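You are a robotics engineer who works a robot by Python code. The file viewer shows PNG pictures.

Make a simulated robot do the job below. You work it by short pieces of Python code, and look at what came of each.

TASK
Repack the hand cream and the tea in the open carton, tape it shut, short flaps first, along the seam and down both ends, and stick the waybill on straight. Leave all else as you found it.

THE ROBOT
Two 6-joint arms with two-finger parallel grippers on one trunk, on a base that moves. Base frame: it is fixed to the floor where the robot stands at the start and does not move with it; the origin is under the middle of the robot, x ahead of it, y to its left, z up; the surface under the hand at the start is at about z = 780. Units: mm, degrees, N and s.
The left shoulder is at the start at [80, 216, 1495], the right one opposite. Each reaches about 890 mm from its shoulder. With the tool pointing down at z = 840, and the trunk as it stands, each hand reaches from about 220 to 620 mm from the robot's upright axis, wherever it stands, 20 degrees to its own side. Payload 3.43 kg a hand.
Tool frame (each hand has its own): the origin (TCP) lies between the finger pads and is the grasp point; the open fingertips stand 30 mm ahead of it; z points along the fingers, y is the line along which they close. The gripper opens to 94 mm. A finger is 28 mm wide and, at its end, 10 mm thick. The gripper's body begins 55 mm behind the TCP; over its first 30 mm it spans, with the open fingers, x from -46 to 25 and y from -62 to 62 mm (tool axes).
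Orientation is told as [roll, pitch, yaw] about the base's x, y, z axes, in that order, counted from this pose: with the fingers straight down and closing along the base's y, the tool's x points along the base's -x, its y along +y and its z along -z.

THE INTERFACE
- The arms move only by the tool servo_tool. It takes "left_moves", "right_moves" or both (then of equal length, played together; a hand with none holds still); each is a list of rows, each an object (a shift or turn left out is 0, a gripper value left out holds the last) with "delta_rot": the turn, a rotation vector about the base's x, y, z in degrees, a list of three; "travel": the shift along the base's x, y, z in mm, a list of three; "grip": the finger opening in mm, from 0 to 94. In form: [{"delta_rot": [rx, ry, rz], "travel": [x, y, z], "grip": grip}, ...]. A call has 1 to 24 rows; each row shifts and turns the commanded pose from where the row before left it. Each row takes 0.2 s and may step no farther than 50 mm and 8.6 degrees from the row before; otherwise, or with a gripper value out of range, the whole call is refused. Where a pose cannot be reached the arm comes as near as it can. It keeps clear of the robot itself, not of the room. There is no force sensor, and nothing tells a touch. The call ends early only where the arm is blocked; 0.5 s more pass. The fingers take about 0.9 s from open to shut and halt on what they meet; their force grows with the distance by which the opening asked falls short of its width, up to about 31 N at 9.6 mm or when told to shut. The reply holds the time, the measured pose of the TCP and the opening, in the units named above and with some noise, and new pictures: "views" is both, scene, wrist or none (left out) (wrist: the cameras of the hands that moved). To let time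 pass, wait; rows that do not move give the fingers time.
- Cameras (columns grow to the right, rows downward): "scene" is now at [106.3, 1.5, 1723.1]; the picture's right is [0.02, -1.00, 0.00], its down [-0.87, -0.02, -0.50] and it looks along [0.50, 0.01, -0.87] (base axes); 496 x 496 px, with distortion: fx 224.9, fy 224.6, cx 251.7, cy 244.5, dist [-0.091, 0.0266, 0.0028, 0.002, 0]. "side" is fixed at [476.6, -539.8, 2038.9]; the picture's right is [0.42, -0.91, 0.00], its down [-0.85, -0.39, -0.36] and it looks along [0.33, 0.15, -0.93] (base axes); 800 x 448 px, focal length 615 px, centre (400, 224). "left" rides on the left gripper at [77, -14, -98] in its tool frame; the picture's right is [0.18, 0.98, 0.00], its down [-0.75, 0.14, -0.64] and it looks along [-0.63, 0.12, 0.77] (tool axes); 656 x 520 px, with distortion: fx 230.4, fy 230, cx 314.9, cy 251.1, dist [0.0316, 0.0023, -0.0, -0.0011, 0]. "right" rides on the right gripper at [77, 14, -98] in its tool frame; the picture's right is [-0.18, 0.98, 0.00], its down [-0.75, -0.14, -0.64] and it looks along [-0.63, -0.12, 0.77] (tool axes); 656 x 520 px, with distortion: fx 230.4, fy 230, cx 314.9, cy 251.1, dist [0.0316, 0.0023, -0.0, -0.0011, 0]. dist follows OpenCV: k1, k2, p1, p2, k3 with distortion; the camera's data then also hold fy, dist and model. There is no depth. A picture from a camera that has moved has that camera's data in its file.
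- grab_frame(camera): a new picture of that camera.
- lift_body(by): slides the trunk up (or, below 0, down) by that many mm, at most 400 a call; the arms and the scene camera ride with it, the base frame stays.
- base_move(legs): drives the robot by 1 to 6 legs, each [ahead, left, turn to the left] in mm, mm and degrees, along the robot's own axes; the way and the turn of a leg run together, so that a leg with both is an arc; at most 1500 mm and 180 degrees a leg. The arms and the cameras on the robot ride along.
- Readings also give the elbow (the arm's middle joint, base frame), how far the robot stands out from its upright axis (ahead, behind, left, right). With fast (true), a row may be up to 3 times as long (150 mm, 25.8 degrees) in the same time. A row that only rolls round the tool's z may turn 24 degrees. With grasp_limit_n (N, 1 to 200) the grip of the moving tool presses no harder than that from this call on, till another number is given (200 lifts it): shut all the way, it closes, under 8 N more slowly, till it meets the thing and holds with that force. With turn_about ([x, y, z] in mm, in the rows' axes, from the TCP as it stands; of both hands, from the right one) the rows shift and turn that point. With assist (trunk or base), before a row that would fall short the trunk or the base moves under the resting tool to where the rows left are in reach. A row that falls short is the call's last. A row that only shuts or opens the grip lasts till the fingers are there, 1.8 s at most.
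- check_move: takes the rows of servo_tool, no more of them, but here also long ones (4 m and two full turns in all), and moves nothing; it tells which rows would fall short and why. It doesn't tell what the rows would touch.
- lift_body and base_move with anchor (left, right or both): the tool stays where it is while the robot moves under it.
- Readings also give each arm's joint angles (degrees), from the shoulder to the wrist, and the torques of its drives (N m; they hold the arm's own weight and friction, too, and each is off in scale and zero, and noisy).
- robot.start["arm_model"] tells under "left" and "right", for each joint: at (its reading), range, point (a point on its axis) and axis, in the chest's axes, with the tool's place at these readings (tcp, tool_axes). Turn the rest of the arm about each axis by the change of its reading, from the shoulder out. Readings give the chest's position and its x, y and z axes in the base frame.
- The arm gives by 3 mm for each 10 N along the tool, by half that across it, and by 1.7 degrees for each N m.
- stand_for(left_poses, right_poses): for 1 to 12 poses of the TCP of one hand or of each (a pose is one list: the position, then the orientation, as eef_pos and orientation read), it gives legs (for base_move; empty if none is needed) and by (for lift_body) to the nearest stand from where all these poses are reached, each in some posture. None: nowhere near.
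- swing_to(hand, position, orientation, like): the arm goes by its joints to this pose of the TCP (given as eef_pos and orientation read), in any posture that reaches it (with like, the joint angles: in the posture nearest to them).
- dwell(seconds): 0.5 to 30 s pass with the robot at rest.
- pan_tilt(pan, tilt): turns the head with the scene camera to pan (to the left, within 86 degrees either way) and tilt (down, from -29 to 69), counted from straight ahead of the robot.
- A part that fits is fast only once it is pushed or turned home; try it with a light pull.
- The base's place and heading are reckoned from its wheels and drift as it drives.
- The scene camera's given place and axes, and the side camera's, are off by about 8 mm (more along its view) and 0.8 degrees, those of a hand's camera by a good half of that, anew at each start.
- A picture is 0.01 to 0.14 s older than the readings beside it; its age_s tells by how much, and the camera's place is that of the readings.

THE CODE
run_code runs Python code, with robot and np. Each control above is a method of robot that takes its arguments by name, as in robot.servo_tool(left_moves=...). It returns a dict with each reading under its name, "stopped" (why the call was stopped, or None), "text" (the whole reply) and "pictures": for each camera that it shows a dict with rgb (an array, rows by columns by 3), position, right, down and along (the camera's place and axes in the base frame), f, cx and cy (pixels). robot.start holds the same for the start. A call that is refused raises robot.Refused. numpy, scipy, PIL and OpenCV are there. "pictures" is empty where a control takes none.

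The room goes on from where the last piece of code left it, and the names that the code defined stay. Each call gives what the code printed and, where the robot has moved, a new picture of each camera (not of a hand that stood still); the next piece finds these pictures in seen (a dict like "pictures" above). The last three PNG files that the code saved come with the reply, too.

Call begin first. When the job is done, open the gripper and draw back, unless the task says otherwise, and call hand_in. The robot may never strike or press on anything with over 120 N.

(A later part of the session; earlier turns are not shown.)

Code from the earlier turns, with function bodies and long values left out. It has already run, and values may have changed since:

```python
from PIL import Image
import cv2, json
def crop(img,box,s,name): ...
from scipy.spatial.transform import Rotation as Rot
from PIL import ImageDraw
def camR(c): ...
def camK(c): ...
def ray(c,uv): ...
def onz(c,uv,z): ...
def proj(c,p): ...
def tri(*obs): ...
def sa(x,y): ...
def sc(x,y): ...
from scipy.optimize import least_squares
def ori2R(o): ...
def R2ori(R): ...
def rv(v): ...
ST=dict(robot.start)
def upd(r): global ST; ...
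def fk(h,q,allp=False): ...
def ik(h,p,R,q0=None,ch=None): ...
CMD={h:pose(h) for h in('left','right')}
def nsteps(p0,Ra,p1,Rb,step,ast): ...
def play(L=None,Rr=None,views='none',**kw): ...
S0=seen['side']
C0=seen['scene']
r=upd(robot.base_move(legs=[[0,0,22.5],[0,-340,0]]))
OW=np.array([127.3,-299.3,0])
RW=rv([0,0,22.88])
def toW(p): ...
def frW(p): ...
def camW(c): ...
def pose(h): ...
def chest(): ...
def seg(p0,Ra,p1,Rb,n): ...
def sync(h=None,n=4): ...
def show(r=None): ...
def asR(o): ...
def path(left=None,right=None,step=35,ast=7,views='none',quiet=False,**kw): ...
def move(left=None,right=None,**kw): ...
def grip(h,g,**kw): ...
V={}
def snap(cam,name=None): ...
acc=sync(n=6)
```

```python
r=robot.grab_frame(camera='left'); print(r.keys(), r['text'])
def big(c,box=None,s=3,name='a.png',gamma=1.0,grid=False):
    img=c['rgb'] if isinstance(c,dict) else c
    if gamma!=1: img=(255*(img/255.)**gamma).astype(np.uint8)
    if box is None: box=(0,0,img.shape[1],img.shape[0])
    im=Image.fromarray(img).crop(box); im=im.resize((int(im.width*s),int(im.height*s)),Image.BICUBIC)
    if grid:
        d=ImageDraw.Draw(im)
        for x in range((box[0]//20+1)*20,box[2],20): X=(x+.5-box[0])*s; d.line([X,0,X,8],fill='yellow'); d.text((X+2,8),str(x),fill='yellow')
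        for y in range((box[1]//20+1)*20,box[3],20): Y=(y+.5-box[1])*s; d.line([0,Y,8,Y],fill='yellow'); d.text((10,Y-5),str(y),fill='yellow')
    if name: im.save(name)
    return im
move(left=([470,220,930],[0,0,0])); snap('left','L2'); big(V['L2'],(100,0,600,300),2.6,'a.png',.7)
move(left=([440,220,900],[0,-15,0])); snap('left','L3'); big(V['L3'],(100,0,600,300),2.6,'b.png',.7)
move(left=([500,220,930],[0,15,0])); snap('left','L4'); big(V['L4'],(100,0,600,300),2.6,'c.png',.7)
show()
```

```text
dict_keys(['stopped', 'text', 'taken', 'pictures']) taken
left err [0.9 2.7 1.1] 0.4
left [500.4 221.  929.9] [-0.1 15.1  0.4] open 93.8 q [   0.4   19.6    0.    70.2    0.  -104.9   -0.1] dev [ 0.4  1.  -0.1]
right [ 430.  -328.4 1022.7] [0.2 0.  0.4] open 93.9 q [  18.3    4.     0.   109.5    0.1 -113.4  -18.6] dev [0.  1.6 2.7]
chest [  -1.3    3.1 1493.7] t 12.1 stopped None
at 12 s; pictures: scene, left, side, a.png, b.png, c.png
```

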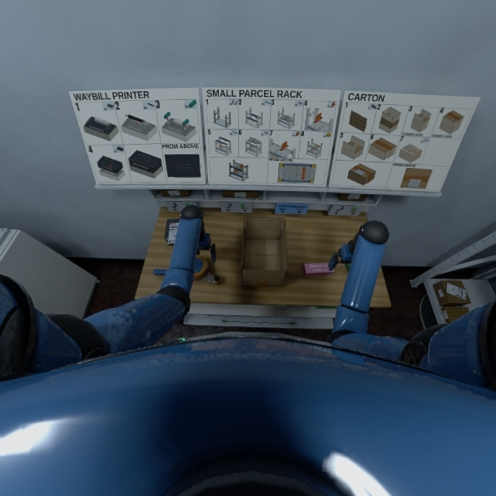

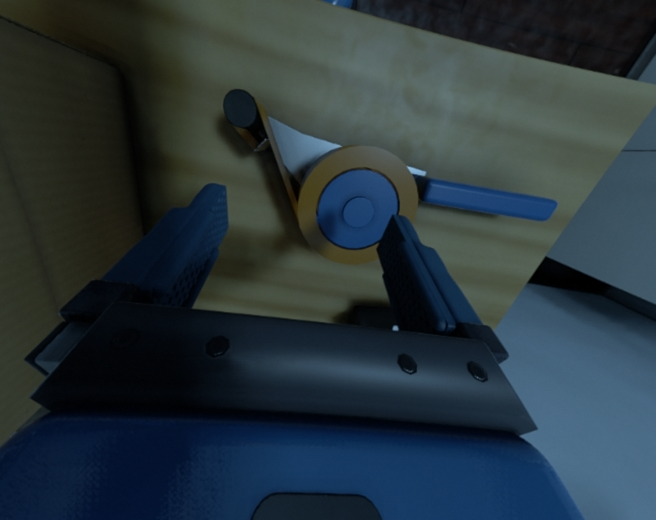

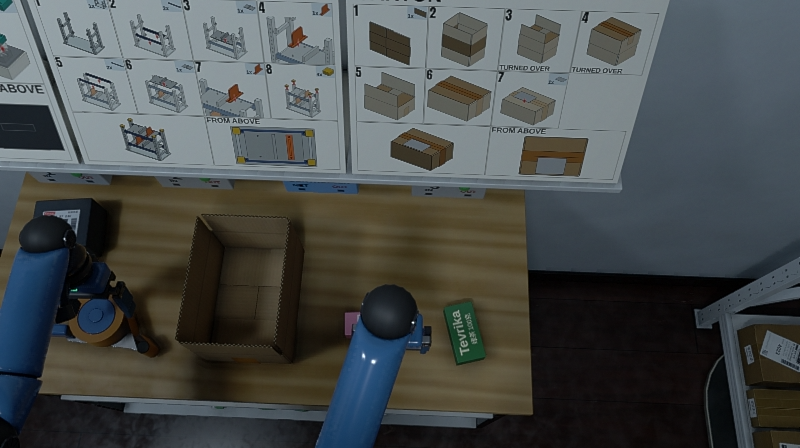

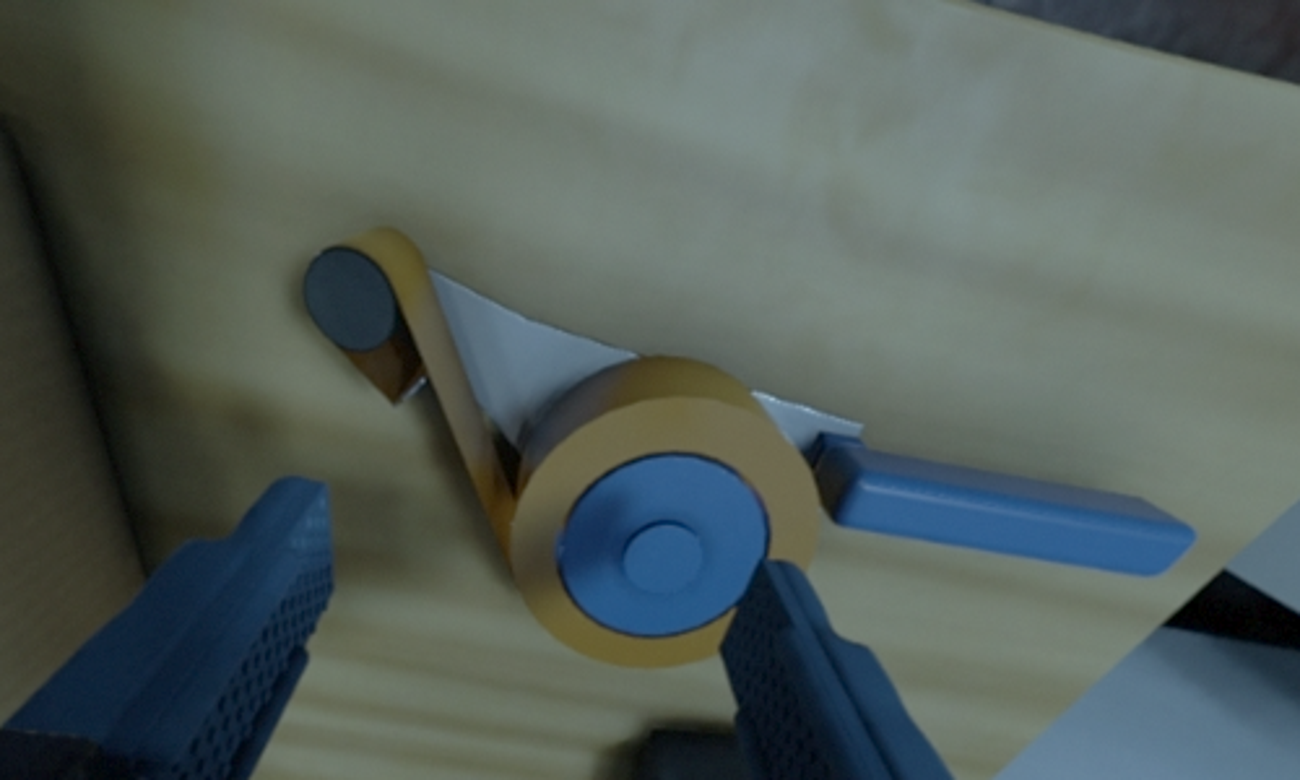

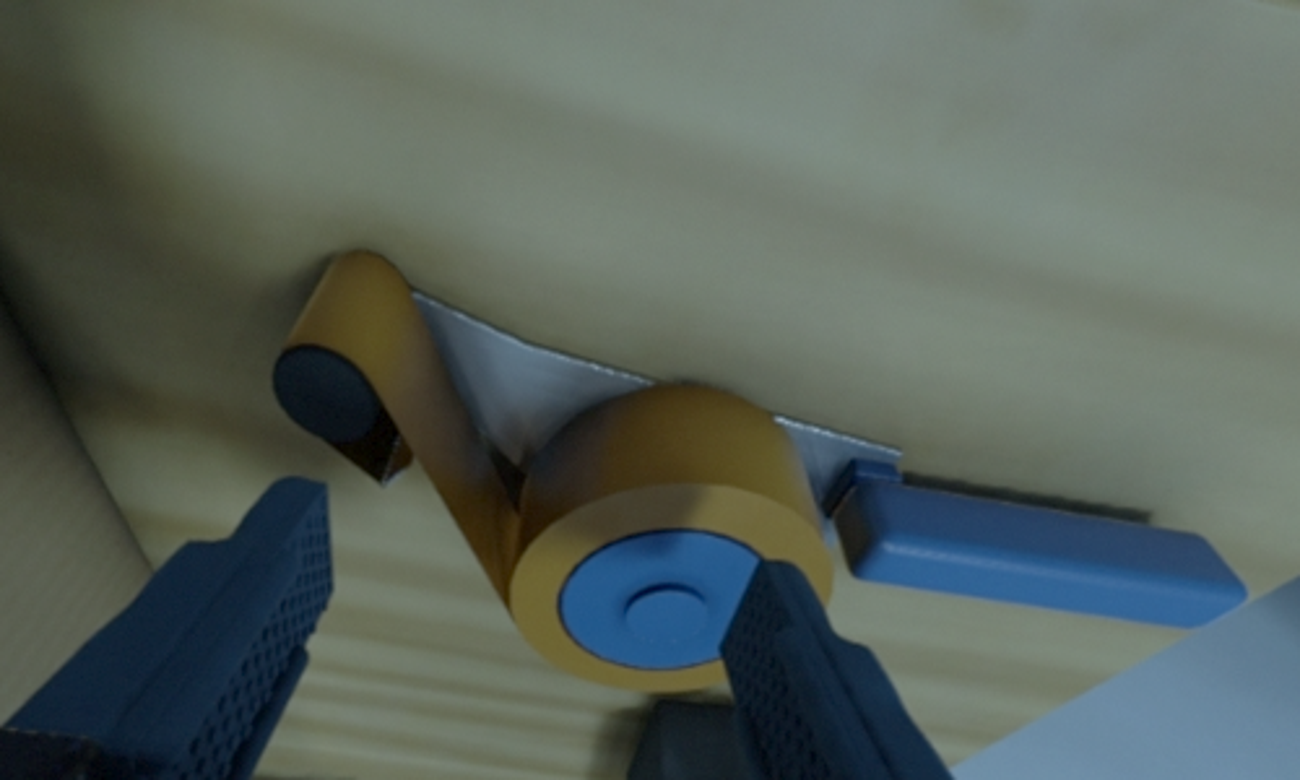

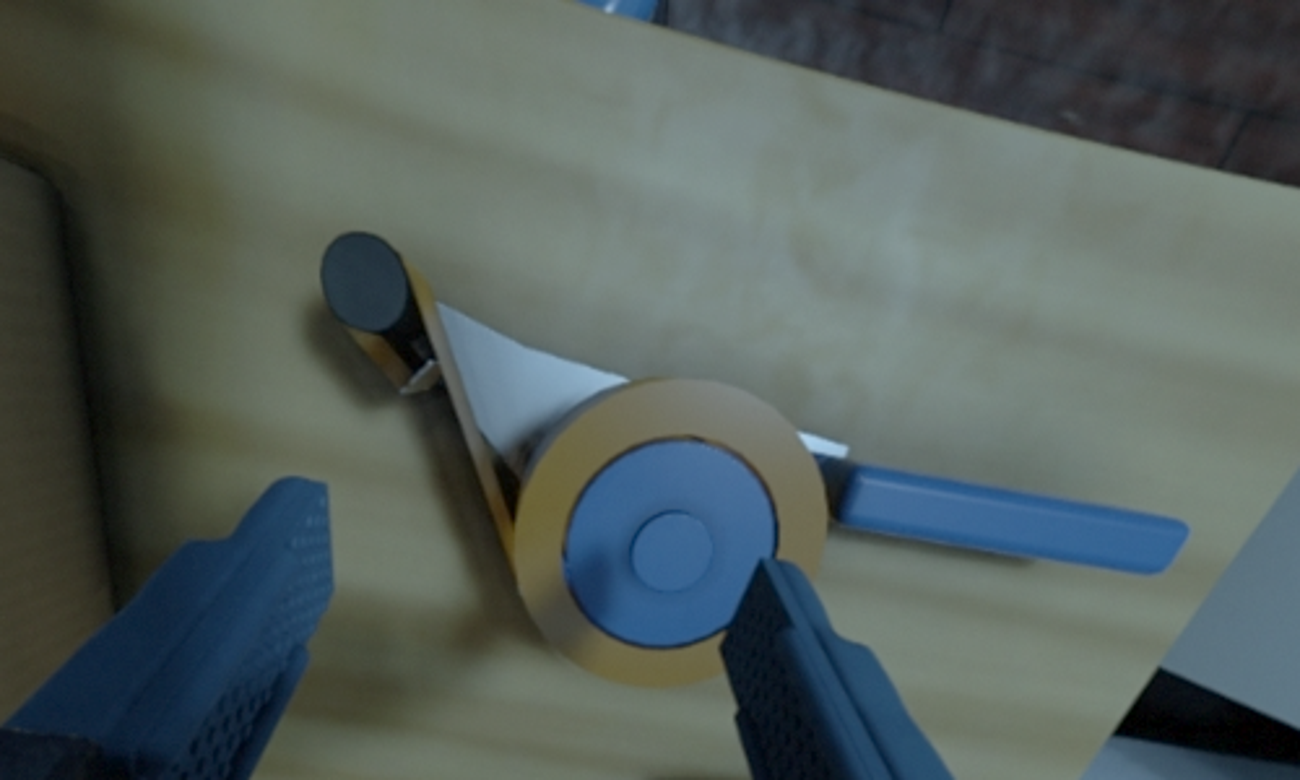

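```python
move(left=([490,230,930],[0,0,70])); snap('left','L5'); big(V['L5'],(100,0,600,300),2.6,'a.png',.7)
move(left=([490,200,930],[0,0,130])); snap('left','L6'); big(V['L6'],(100,0,600,300),2.6,'b.png',.7)
path(left=[([480,250,950],[0,0,20]),([480,250,930],[0,0,-80])]); snap('left','L7'); big(V['L7'],(100,0,600,300),2.6,'c.png',.7)
show()
```

```text
left [479.6 249.8 931. ] [ -0.    0.1 -80. ] open 93.8 q [  4.5   7.    0.   88.9  -0.2 -96.  -84.5] dev [-0.4 -0.2  1. ]
right [ 430.4 -328.6 1022.6] [0.2 0.  0.4] open 93.9 q [  18.3    4.     0.   109.5    0.1 -113.4  -18.6] dev [0.4 1.4 2.6]
chest [  -0.8    2.9 1493.7] t 23.9 stopped None
at 24 s; pictures: scene, left, side, a.png, b.png, c.png
```

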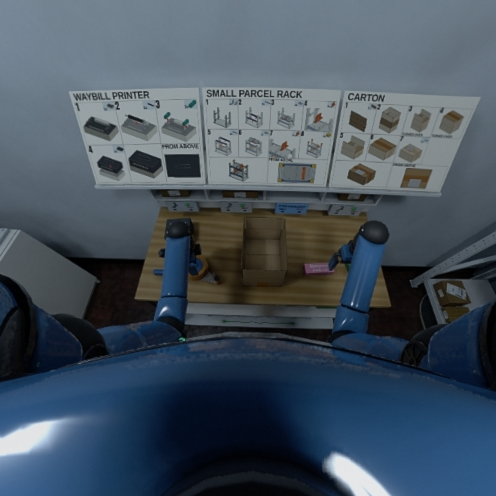

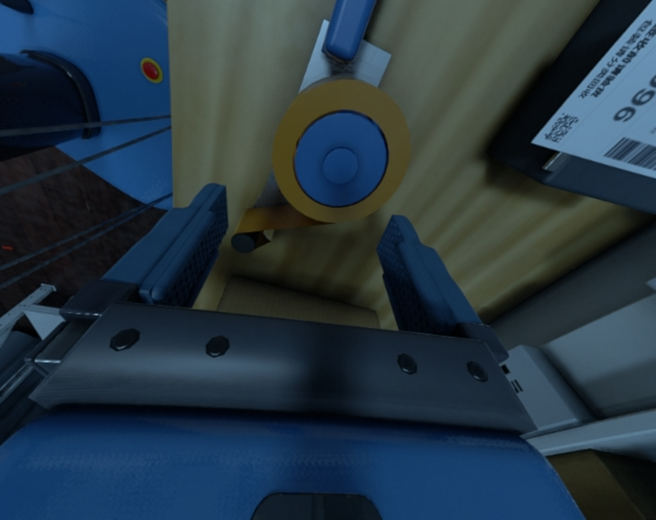

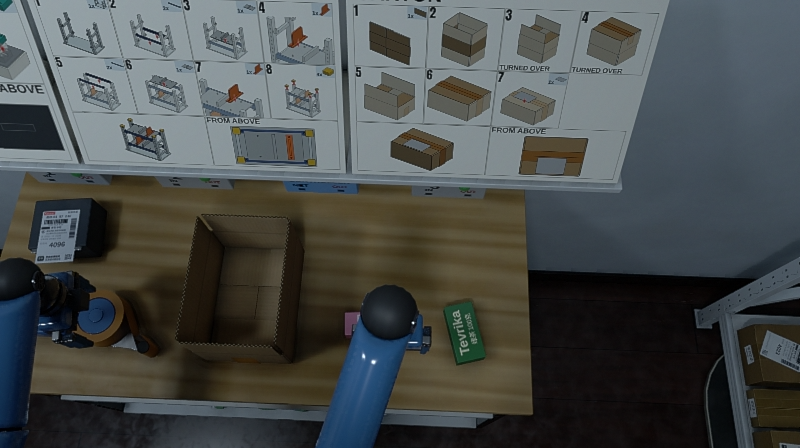

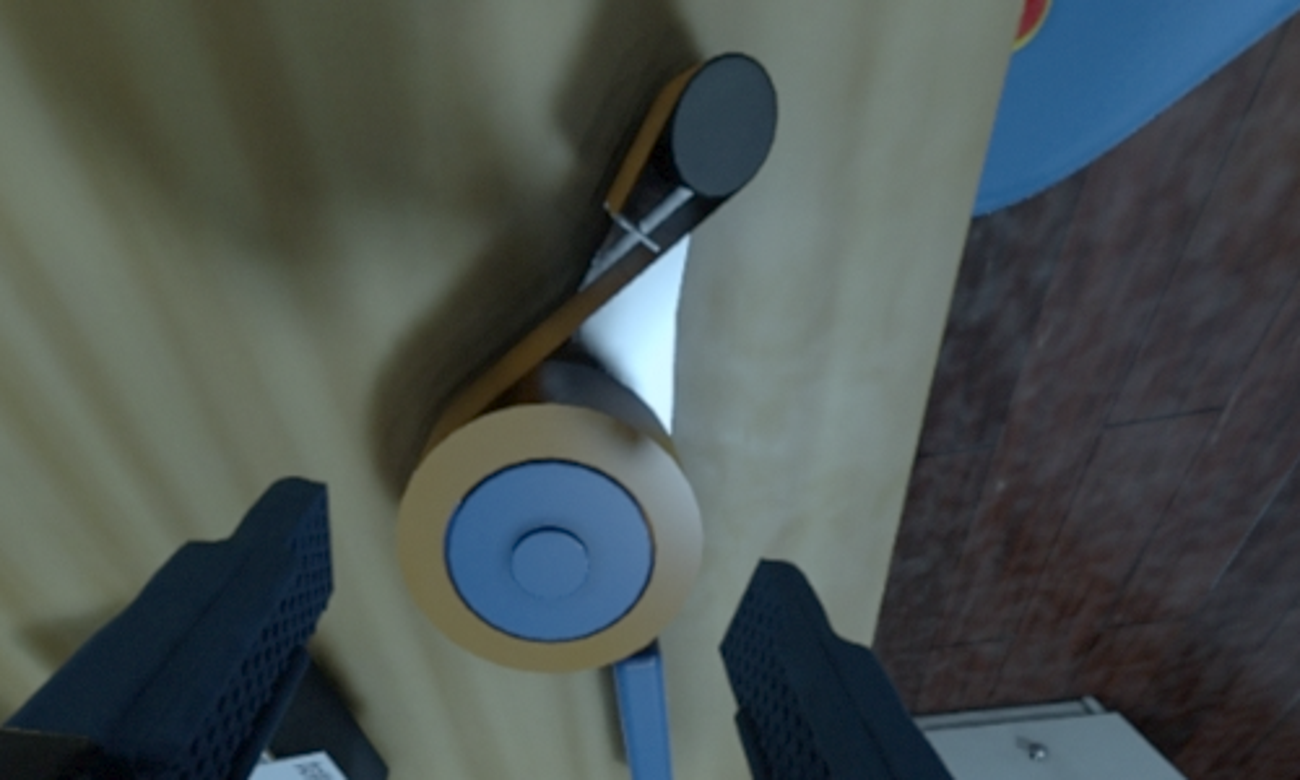

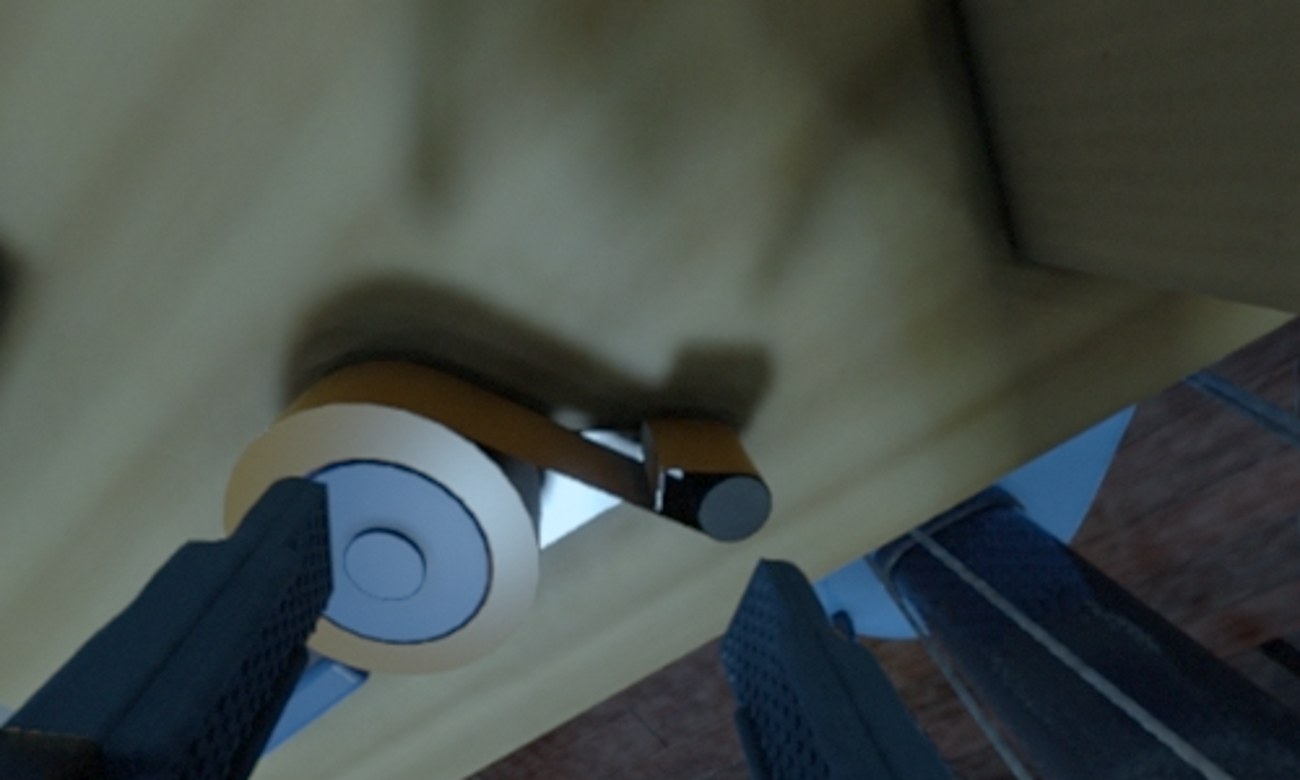

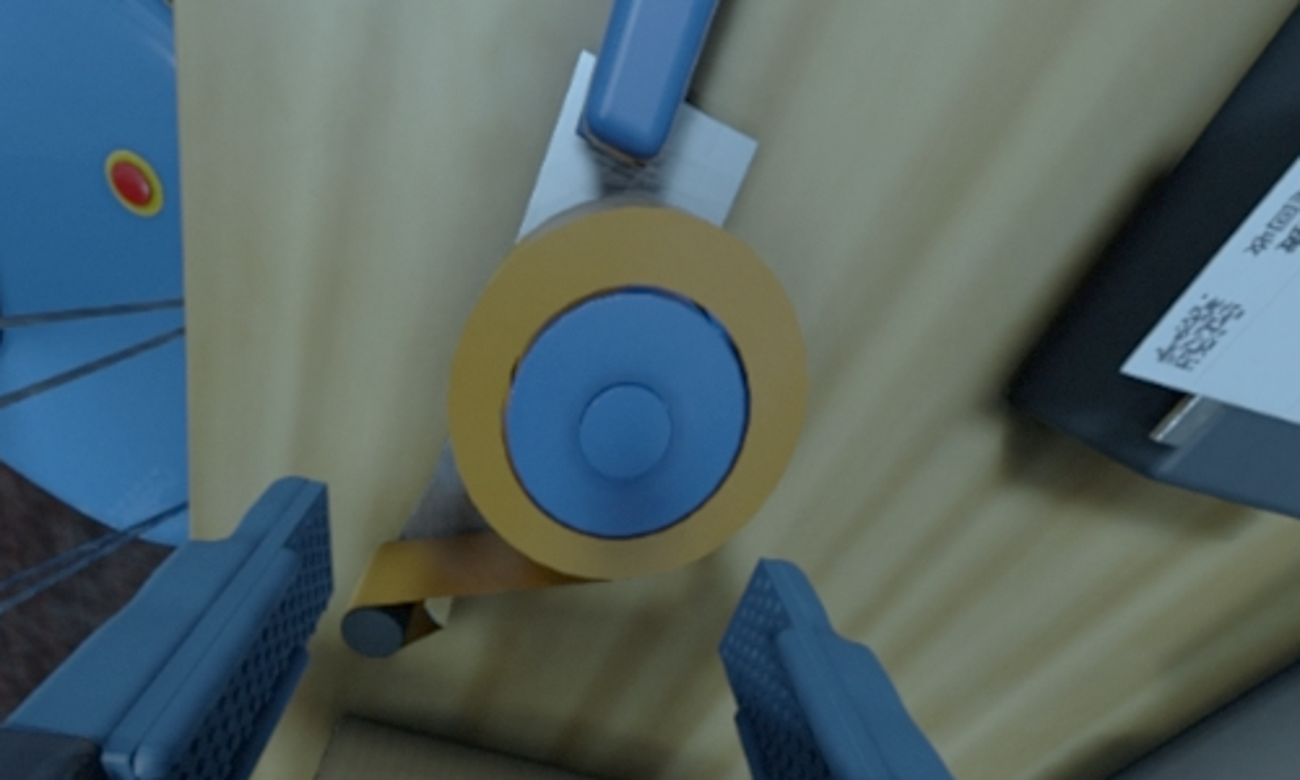

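```python
def e(X,Y,box=(100,0),s=2.6): return (box[0]+X/s-.5,box[1]+Y/s-.5)
OBS={
'knob':{'L2':e(662,558),'L3':e(666,615),'L4':e(672,551),'L5':e(549,563),'L6':e(384,565),'L7':e(625,430),'L1':(297,219)},
'roller':{'L2':e(350,298),'L3':e(325,393),'L4':e(365,282),'L5':e(724,125),'L6':e(733,508),'L7':e(373,631),'L1':(215,162)},
'blade':{'L2':e(397,404),'L3':e(385,485),'L4':e(402,391),'L5':e(606,203),'L6':e(665,468)},
'bladeback':{'L4':e(432,361),'L5':e(659,250),'L6':e(657,510)},
'platec':{'L2':e(862,426),'L3':e(901,453),'L4':e(848,447),'L7':e(583,50)},
'platek':{'L2':e(528,320),'L3':e(528,343),'L4':e(522,347)},
'labelNR':{'L1':(325,286),'L5':e(327,752),'L7':e(1120,372)},
'cartNL':{'L1':(134,117),'L6':e(1020,262),'L7':e(343,717)},
}
MOUNT={'left':np.zeros(6),'right':np.zeros(6),'side':np.zeros(6),'scene':np.zeros(6)}
def corr(c,m=None,extra=None):
    m=MOUNT[c['cam']] if m is None else m
    if extra is not None: m=m+extra
    R=camR(c); d=dict(c); d['position']=c['position']+R.T@m[:3]; R2=rv(m[3:])@R
    d['right'],d['down'],d['along']=R2; return d
def BA(OBS,cams,verbose=True,pn=(0.5,0.08),px=0.7,extra=None):
    names=list(OBS); views=sorted({v for o in OBS.values() for v in o})
    X0=[tri(*[(corr(V[v]),uv) for v,uv in OBS[n].items()])[0] for n in names]
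    x0=np.r_[np.concatenate([MOUNT[c] for c in cams]),np.zeros(6*len(views)),np.concatenate(X0)]
    nc=len(cams)*6; nv=6*len(views)
    def f(x,det=False):
        M=dict(MOUNT); M.update({c:x[6*i:6*i+6] for i,c in enumerate(cams)})
        E=x[nc:nc+nv].reshape(-1,6); X=x[nc+nv:].reshape(-1,3)
        CC={v:corr(V[v],M[V[v]['cam']],E[i]) for i,v in enumerate(views)}
        res=[];D={}
        for v in views:
            ii=[i for i,n in enumerate(names) if v in OBS[n]]
            uv=np.atleast_2d(proj(CC[v],X[ii]))-np.array([OBS[names[i]][v] for i in ii]); res.append(uv.ravel()/px)
            for i,u in zip(ii,uv): D.setdefault(names[i],{})[v]=round(float(np.linalg.norm(u)),1)
        for c in cams: res.append(M[c]/(np.array([3,3,3,.3,.3,.3]) if c in('left','right') else np.array([8,8,12,.7,.7,.7])))
        res.append((E/np.array([pn[0]]*3+[pn[1]]*3)).ravel())
        if extra: res.append(extra(M,dict(zip(names,X))))
        return (D,M,X) if det else np.concatenate(res)
    s=least_squares(f,x0,loss='soft_l1',f_scale=2); D,M,X=f(s.x,True)
    for c in cams: MOUNT[c]=M[c].copy(); print(c,np.round(M[c],2).tolist())
    if verbose:
        for n,p in zip(names,X): print(n,p,D[n])
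    return dict(zip(names,X))
for n,o in OBS.items(): print(n,tri(*[(V[v],uv) for v,uv in o.items()]))
PT=BA(OBS,['left'])
```

```text
knob (array([499.2, 266.7, 839.7]), array([1.6, 1.2, 0.9, 2. , 6.4, 5.1, 3.7]))
roller (array([438.2, 159.1, 837.9]), array([2.6, 2.2, 1.2, 1.8, 6.8, 4.3, 2.4]))
blade (array([466.2, 170.3, 834.9]), array([2.5, 1.4, 1.6, 2.9, 5.2]))
bladeback (array([456.5, 181.2, 839.9]), array([3.3, 1. , 4.1]))
platec (array([454.8, 342.1, 785.9]), array([0.8, 1.4, 1.5, 3.4]))
platek (array([444. , 204.4, 783. ]), array([0.7, 0.2, 0.8]))
labelNR (array([604.3, 328.8, 860.7]), array([2.5, 1.6, 2.9]))
cartNL (array([425.7,  49.4, 785.3]), array([2.2, 4.5, 2.8]))
left [3.78, -0.23, 5.15, -0.11, 0.01, 0.11]
knob [498.1 268.3 839.8] {'L1': 0.9, 'L2': 0.6, 'L3': 0.3, 'L4': 0.1, 'L5': 0.6, 'L6': 0.6, 'L7': 0.8}
roller [438.8 162.5 837.8] {'L1': 1.3, 'L2': 1.0, 'L3': 0.7, 'L4': 0.5, 'L5': 0.7, 'L6': 0.9, 'L7': 0.3}
blade [465.3 173.5 835.5] {'L2': 0.9, 'L3': 1.3, 'L4': 0.8, 'L5': 3.1, 'L6': 1.2}
bladeback [454.9 183.1 839. ] {'L4': 0.5, 'L5': 0.9, 'L6': 0.6}
platec [455.8 341.9 787.5] {'L2': 0.3, 'L3': 0.5, 'L4': 0.7, 'L7': 0.2}
platek [444.7 208.5 784.5] {'L2': 0.7, 'L3': 0.2, 'L4': 1.1}
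labelNR [600.  329.1 862.1] {'L1': 0.2, 'L5': 0.7, 'L7': 0.3}
cartNL [427.2  53.2 785.7] {'L1': 0.7, 'L6': 0.2, 'L7': 1.2}
at 24 s; pictures: none, as the robot has not moved
```

```python
def ortho(c,z,xr,yr,s=4,name=None,gamma=.7,gridstep=20,plane=None):
    c=corr(c)
    xs=np.arange(xr[1],xr[0],-1/s); ys=np.arange(yr[1],yr[0],-1/s)
    X,Y=np.meshgrid(xs,ys,indexing='ij')
    Pn=np.c_[X.ravel(),Y.ravel(),np.full(X.size,z)] if plane is None else plane(X.ravel(),Y.ravel())
    q=(Pn-c['position'])@camR(c).T; K,D=camK(c)
    zz=np.maximum(q[:,2],1e-3); a=q[:,0]/zz;b=q[:,1]/zz;r2=a*a+b*b; k=1+D[0]*r2+D[1]*r2*r2
    u=K[0,0]*(a*k+2*D[2]*a*b+D[3]*(r2+2*a*a))+K[0,2]; v=K[1,1]*(b*k+D[2]*(r2+2*b*b)+2*D[3]*a*b)+K[1,2]
    u[q[:,2]<1]=-9
    img=cv2.remap(c['rgb'],u.reshape(X.shape).astype('f4'),v.reshape(X.shape).astype('f4'),cv2.INTER_CUBIC)
    im=Image.fromarray((255*(img/255.)**gamma).astype(np.uint8)); d=ImageDraw.Draw(im,'RGBA')
    for x in range(int(np.ceil(xr[0]/gridstep))*gridstep,int(xr[1]),gridstep):
        Yp=(xr[1]-x)*s; d.line([0,Yp,im.width,Yp],fill=(255,255,0,60)); d.text((2,Yp-11),str(x),fill='yellow')
    for y in range(int(np.ceil(yr[0]/gridstep))*gridstep,int(yr[1]),gridstep):
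        Xp=(yr[1]-y)*s; d.line([Xp,0,Xp,im.height],fill=(255,255,0,60)); d.text((Xp+2,2),str(y),fill='yellow')
    if name: im.save(name)
    return im
def triC(*obs): return tri(*[(corr(V[v]),uv) for v,uv in obs])
print('handle far-end top near corner',triC(('L2',e(1192,533)),('L3',e(1243,592)),('L4',e(1187,527))))
print('handle far-end top far corner',triC(('L2',e(1155,574)),('L3',e(1198,626)),('L4',e(1155,573))))
print('handle root top far corner',triC(('L2',e(838,524)),('L3',e(857,578)),('L4',e(840,523)),('L7',e(655,157))))
ortho(V['L4'],836,(400,570),(130,480),4,'a.png')
ortho(V['L5'],836,(400,570),(130,480),4,'b.png')
ortho(V['L2'],824,(400,570),(130,480),4,'c.png')
```

```text
handle far-end top near corner (array([462.1, 458.4, 823.2]), array([0.4, 0.9, 0.7]))
handle far-end top far corner (array([479.4, 459.6, 823.5]), array([0.4, 0.8, 1. ]))
handle root top far corner (array([479.7, 329. , 827.7]), array([0.7, 1. , 1.5, 1.2]))
at 24 s; pictures: a.png, b.png, c.png
```

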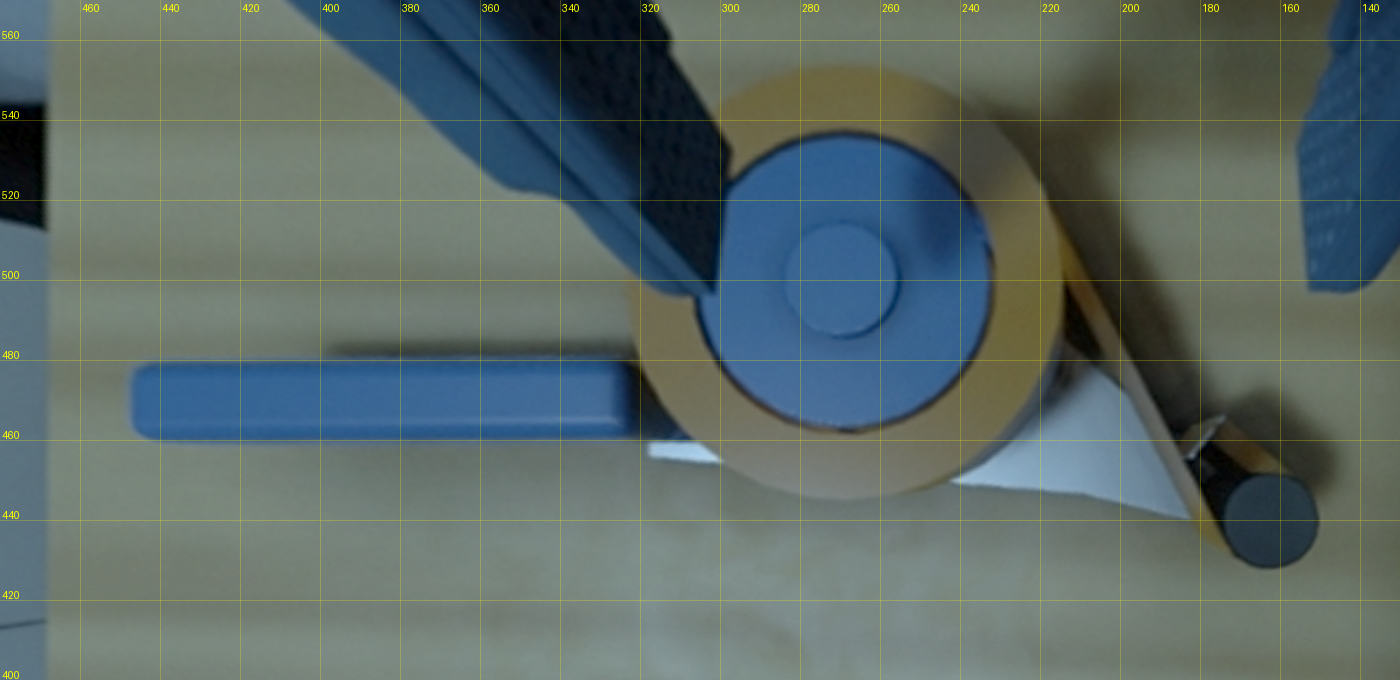

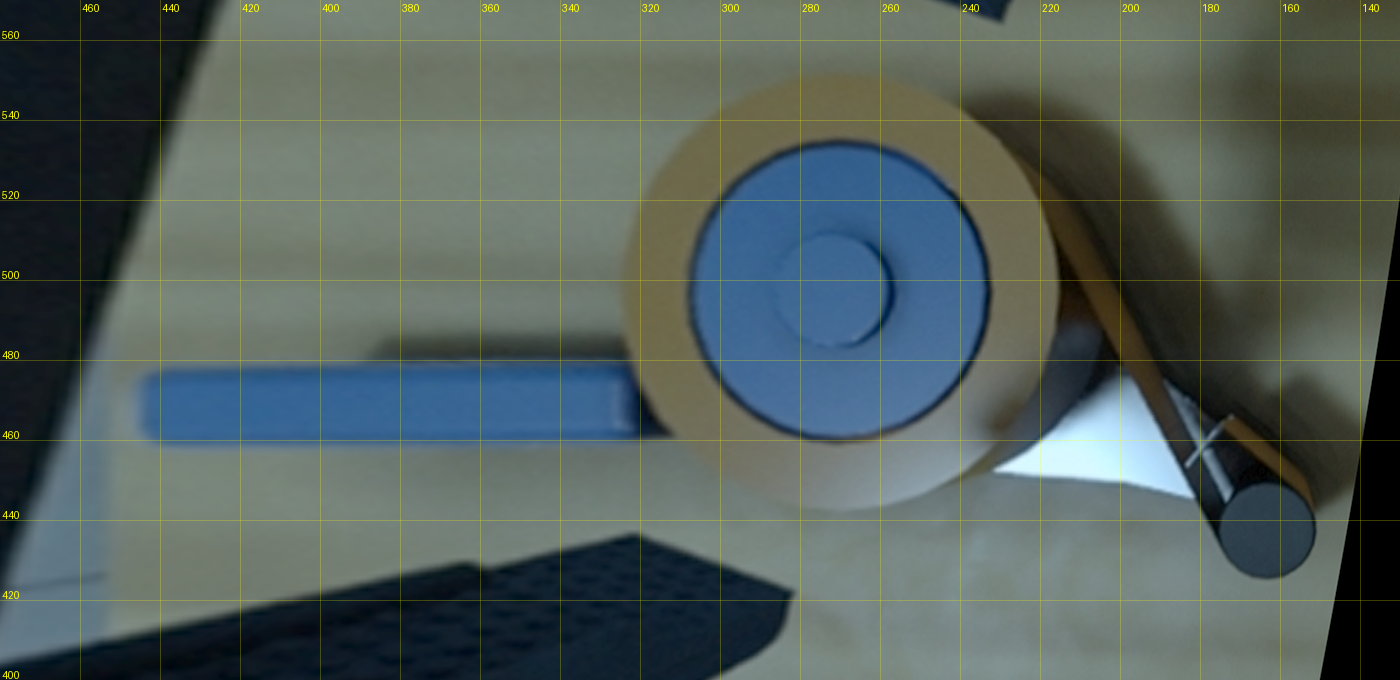

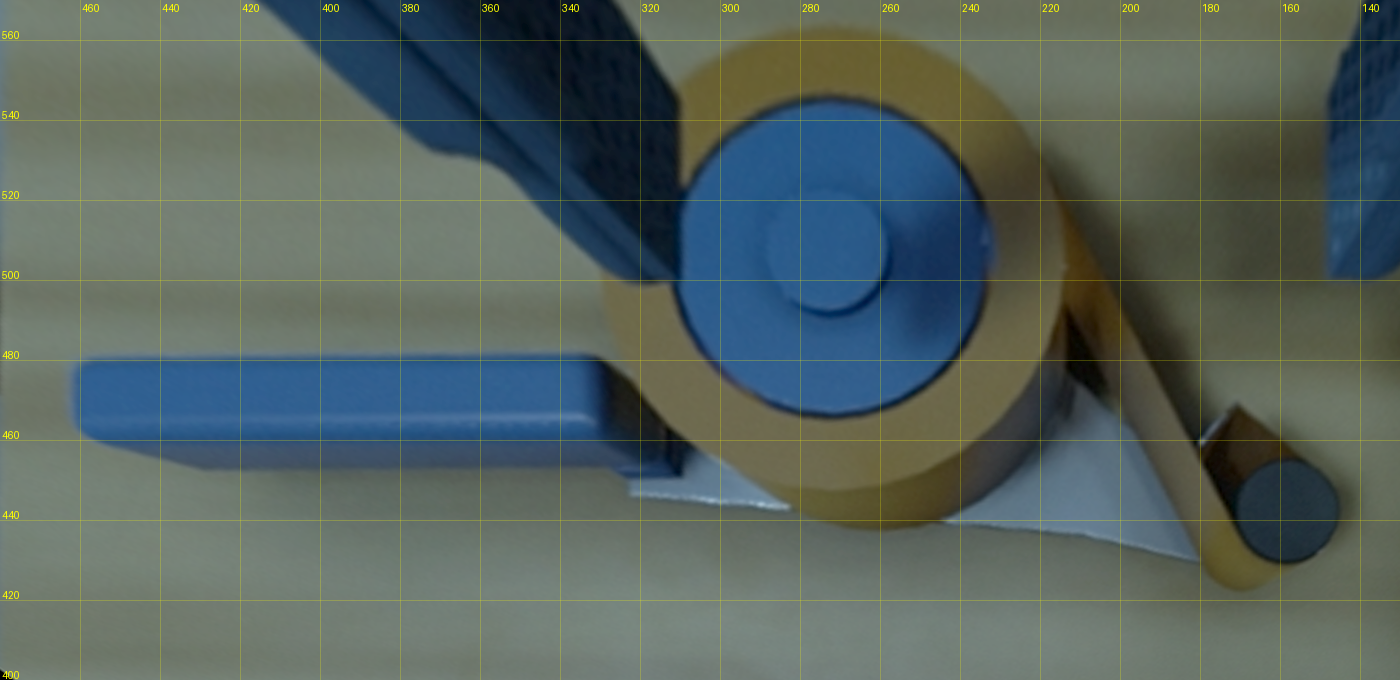

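```python
path(left=[([480,300,980],[0,0,-40]),([540,370,980],[0,-10,0])],right=[([480,-340,980],[0,0,0]),([490,-360,920],[0,0,0])]); snap('right','R2'); snap('left','L8'); big(V['R2'],(60,0,560,300),2.6,'a.png',.8)
move(right=([490,-370,930],[0,0,80])); snap('right','R3'); big(V['R3'],(60,0,560,300),2.6,'b.png',.8)
path(right=[([490,-370,950],[0,0,0]),([490,-370,950],[0,0,-80])]); snap('right','R4'); big(V['R4'],(60,0,560,300),2.6,'c.png',.8)
show()
```

```text
right err [0.8 1.9 3.1] 0.5
right err [-0.8  2.7  1.4] 0.3
left [540.3 368.2 978.3] [  0.1 -10.    0.1] open 93.8 q [ 19.4  15.4   0.   86.    3.2 -91.9 -19. ] dev [ 0.3 -1.8 -1.7]
right [ 489.2 -367.3  951.4] [ -0.3  -0.1 -80.1] open 93.9 q [ 20.6  13.4   0.   84.4  -0.2 -97.9  59.4] dev [-0.8  2.7  1.4]
chest [  -0.6    3.6 1494.7] t 34.6 stopped None
at 35 s; pictures: scene, right, left, side, a.png, b.png, c.png
```

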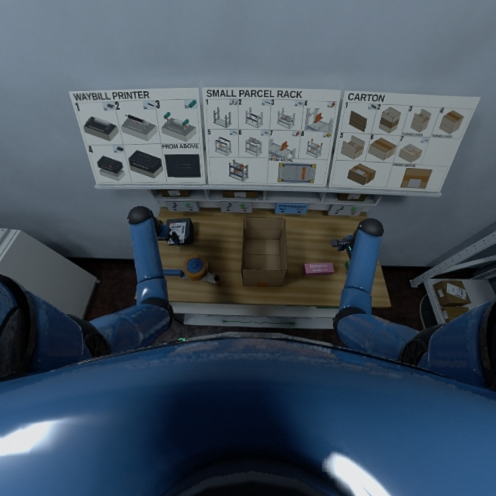

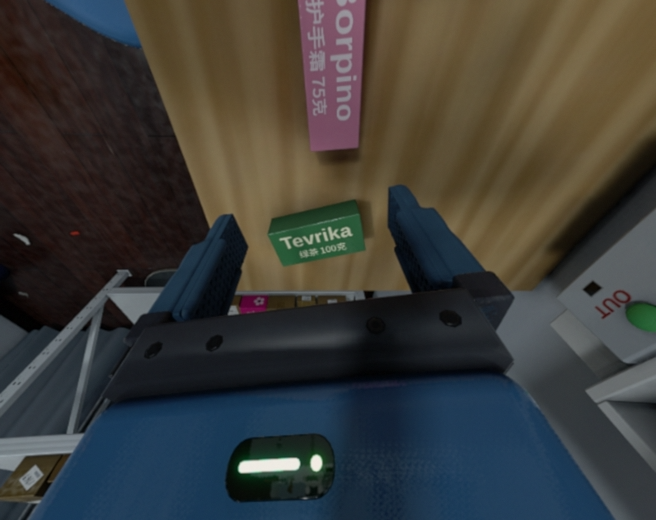

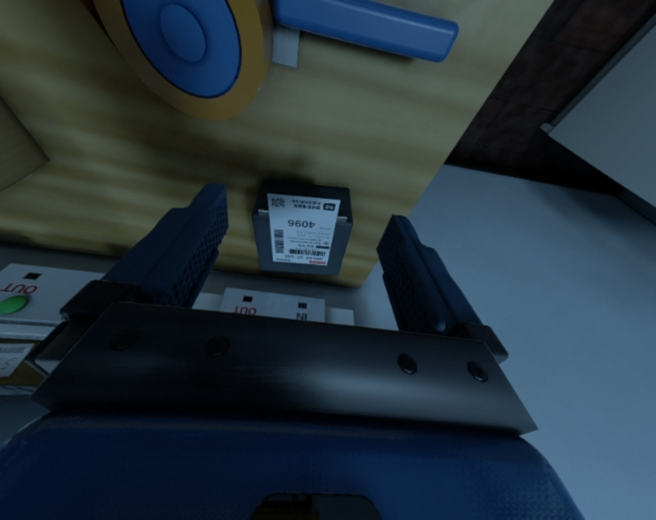

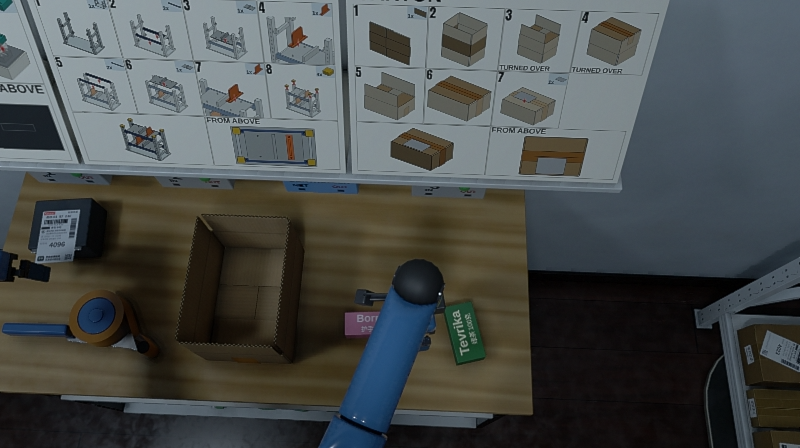

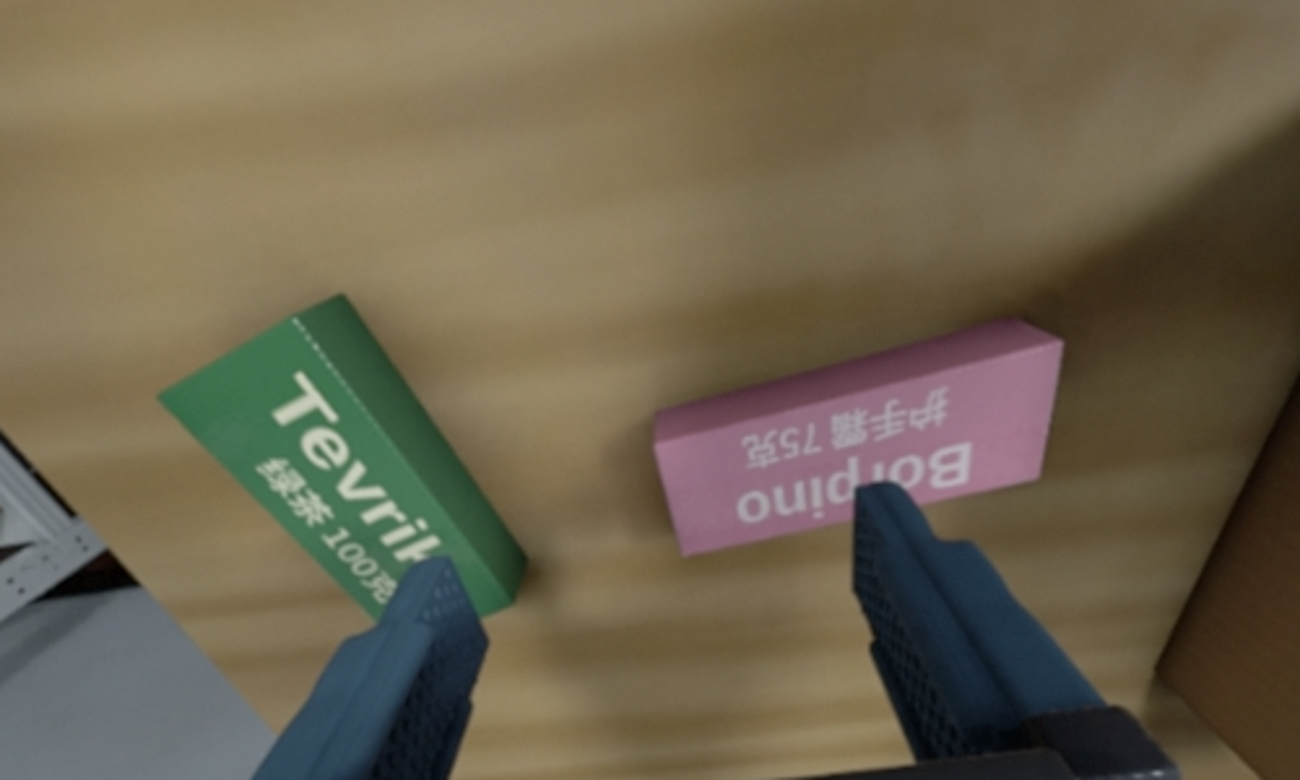

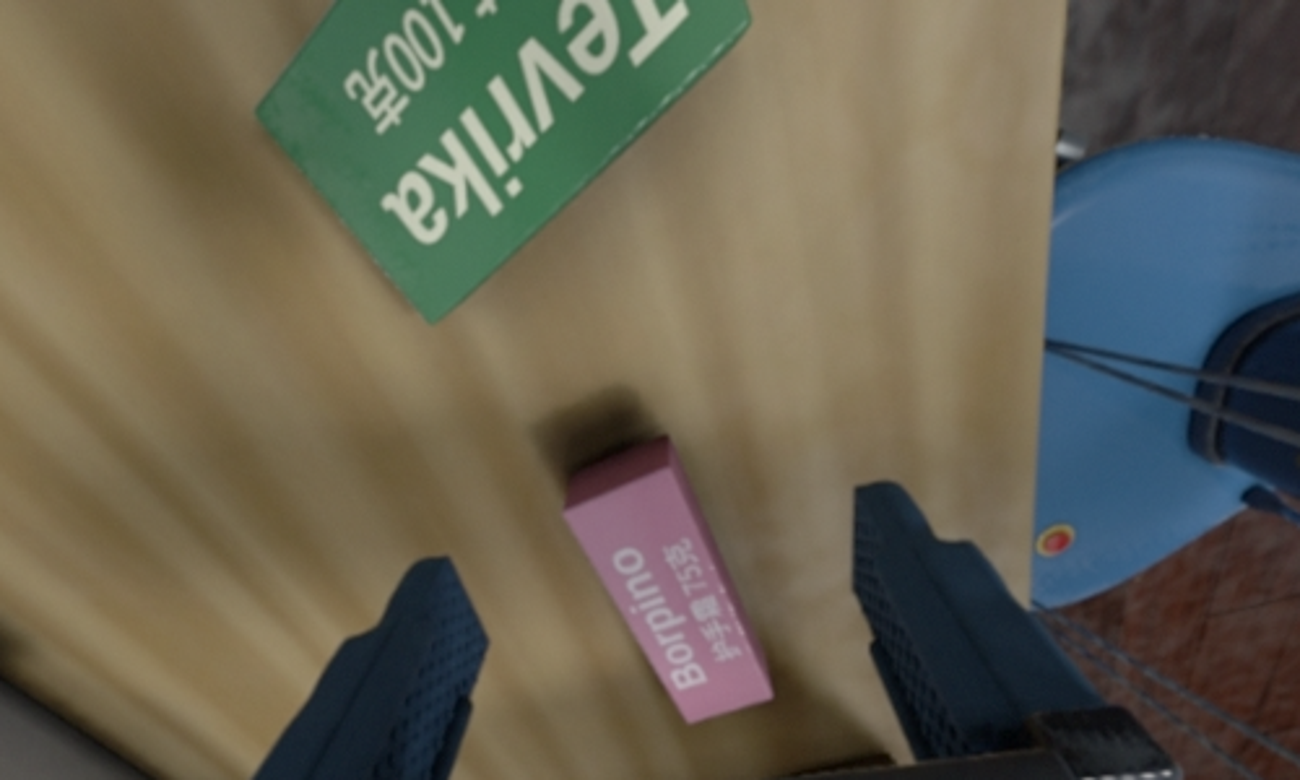

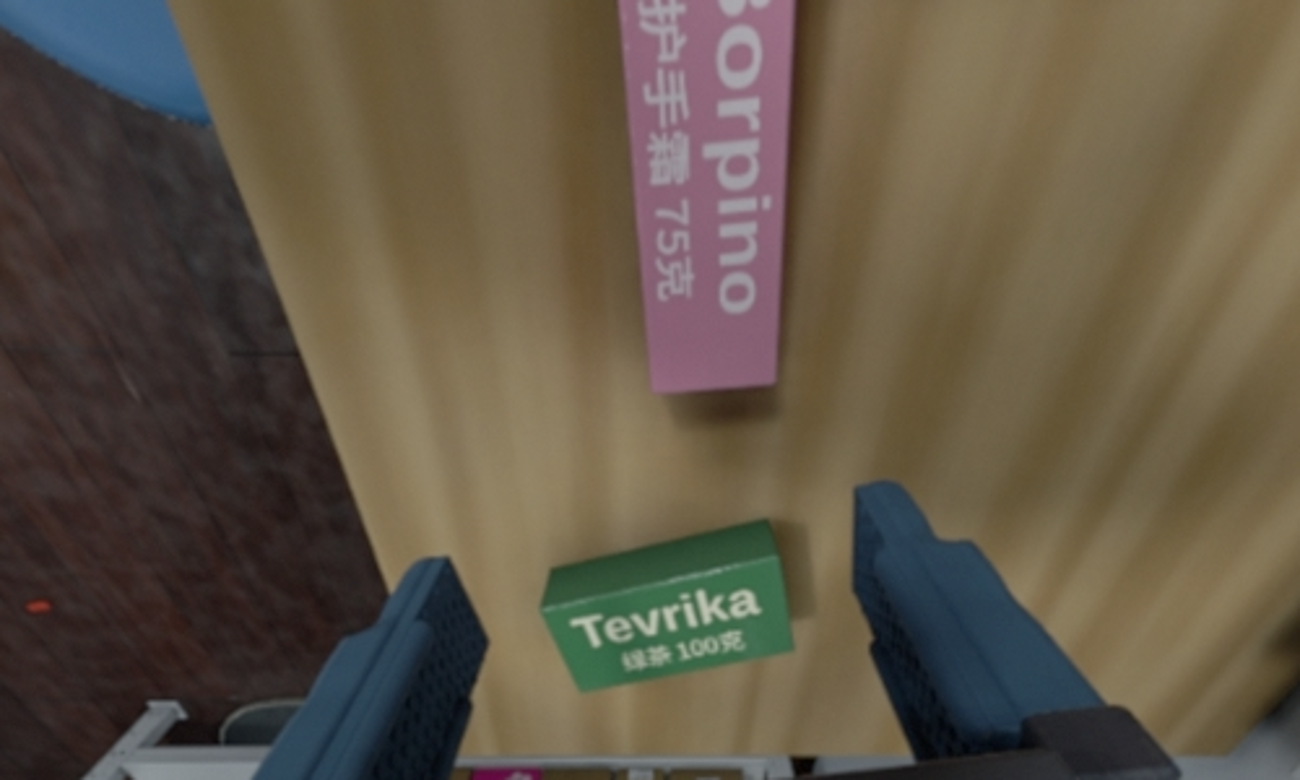

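```python
path(right=[([480,-330,1040],[0,-10,-20]),([400,-60,1060],[0,-15,0])]); snap('right','R5'); big(V['R5'],(60,0,560,300),2.6,'a.png',.7)
move(right=([520,-30,1050],[0,-2,0])); snap('right','R6'); big(V['R6'],(60,0,560,300),2.6,'b.png',.7)
move(right=([520,-160,1040],[0,0,80])); snap('right','R7'); big(V['R7'],(60,0,560,300),2.6,'c.png',.7)
show()
```

```text
right err [-2.   3.5 -0.3] 0.2
right err [-2.   3.8  3.2] 0.3
left [540.3 368.2 978.1] [  0.1 -10.    0.1] open 93.8 q [ 19.4  15.4   0.   85.9   3.2 -91.8 -19. ] dev [ 0.3 -1.8 -1.9]
right [ 520.3 -157.6 1041.3] [-0.1  0.2 80.2] open 93.9 q [  -7.3   16.2    0.    96.9   -0.1 -113.   -73. ] dev [0.3 2.4 1.3]
chest [  -0.6    3.6 1494.7] t 43.2 stopped None
at 43 s; pictures: scene, right, side, a.png, b.png, c.png
```

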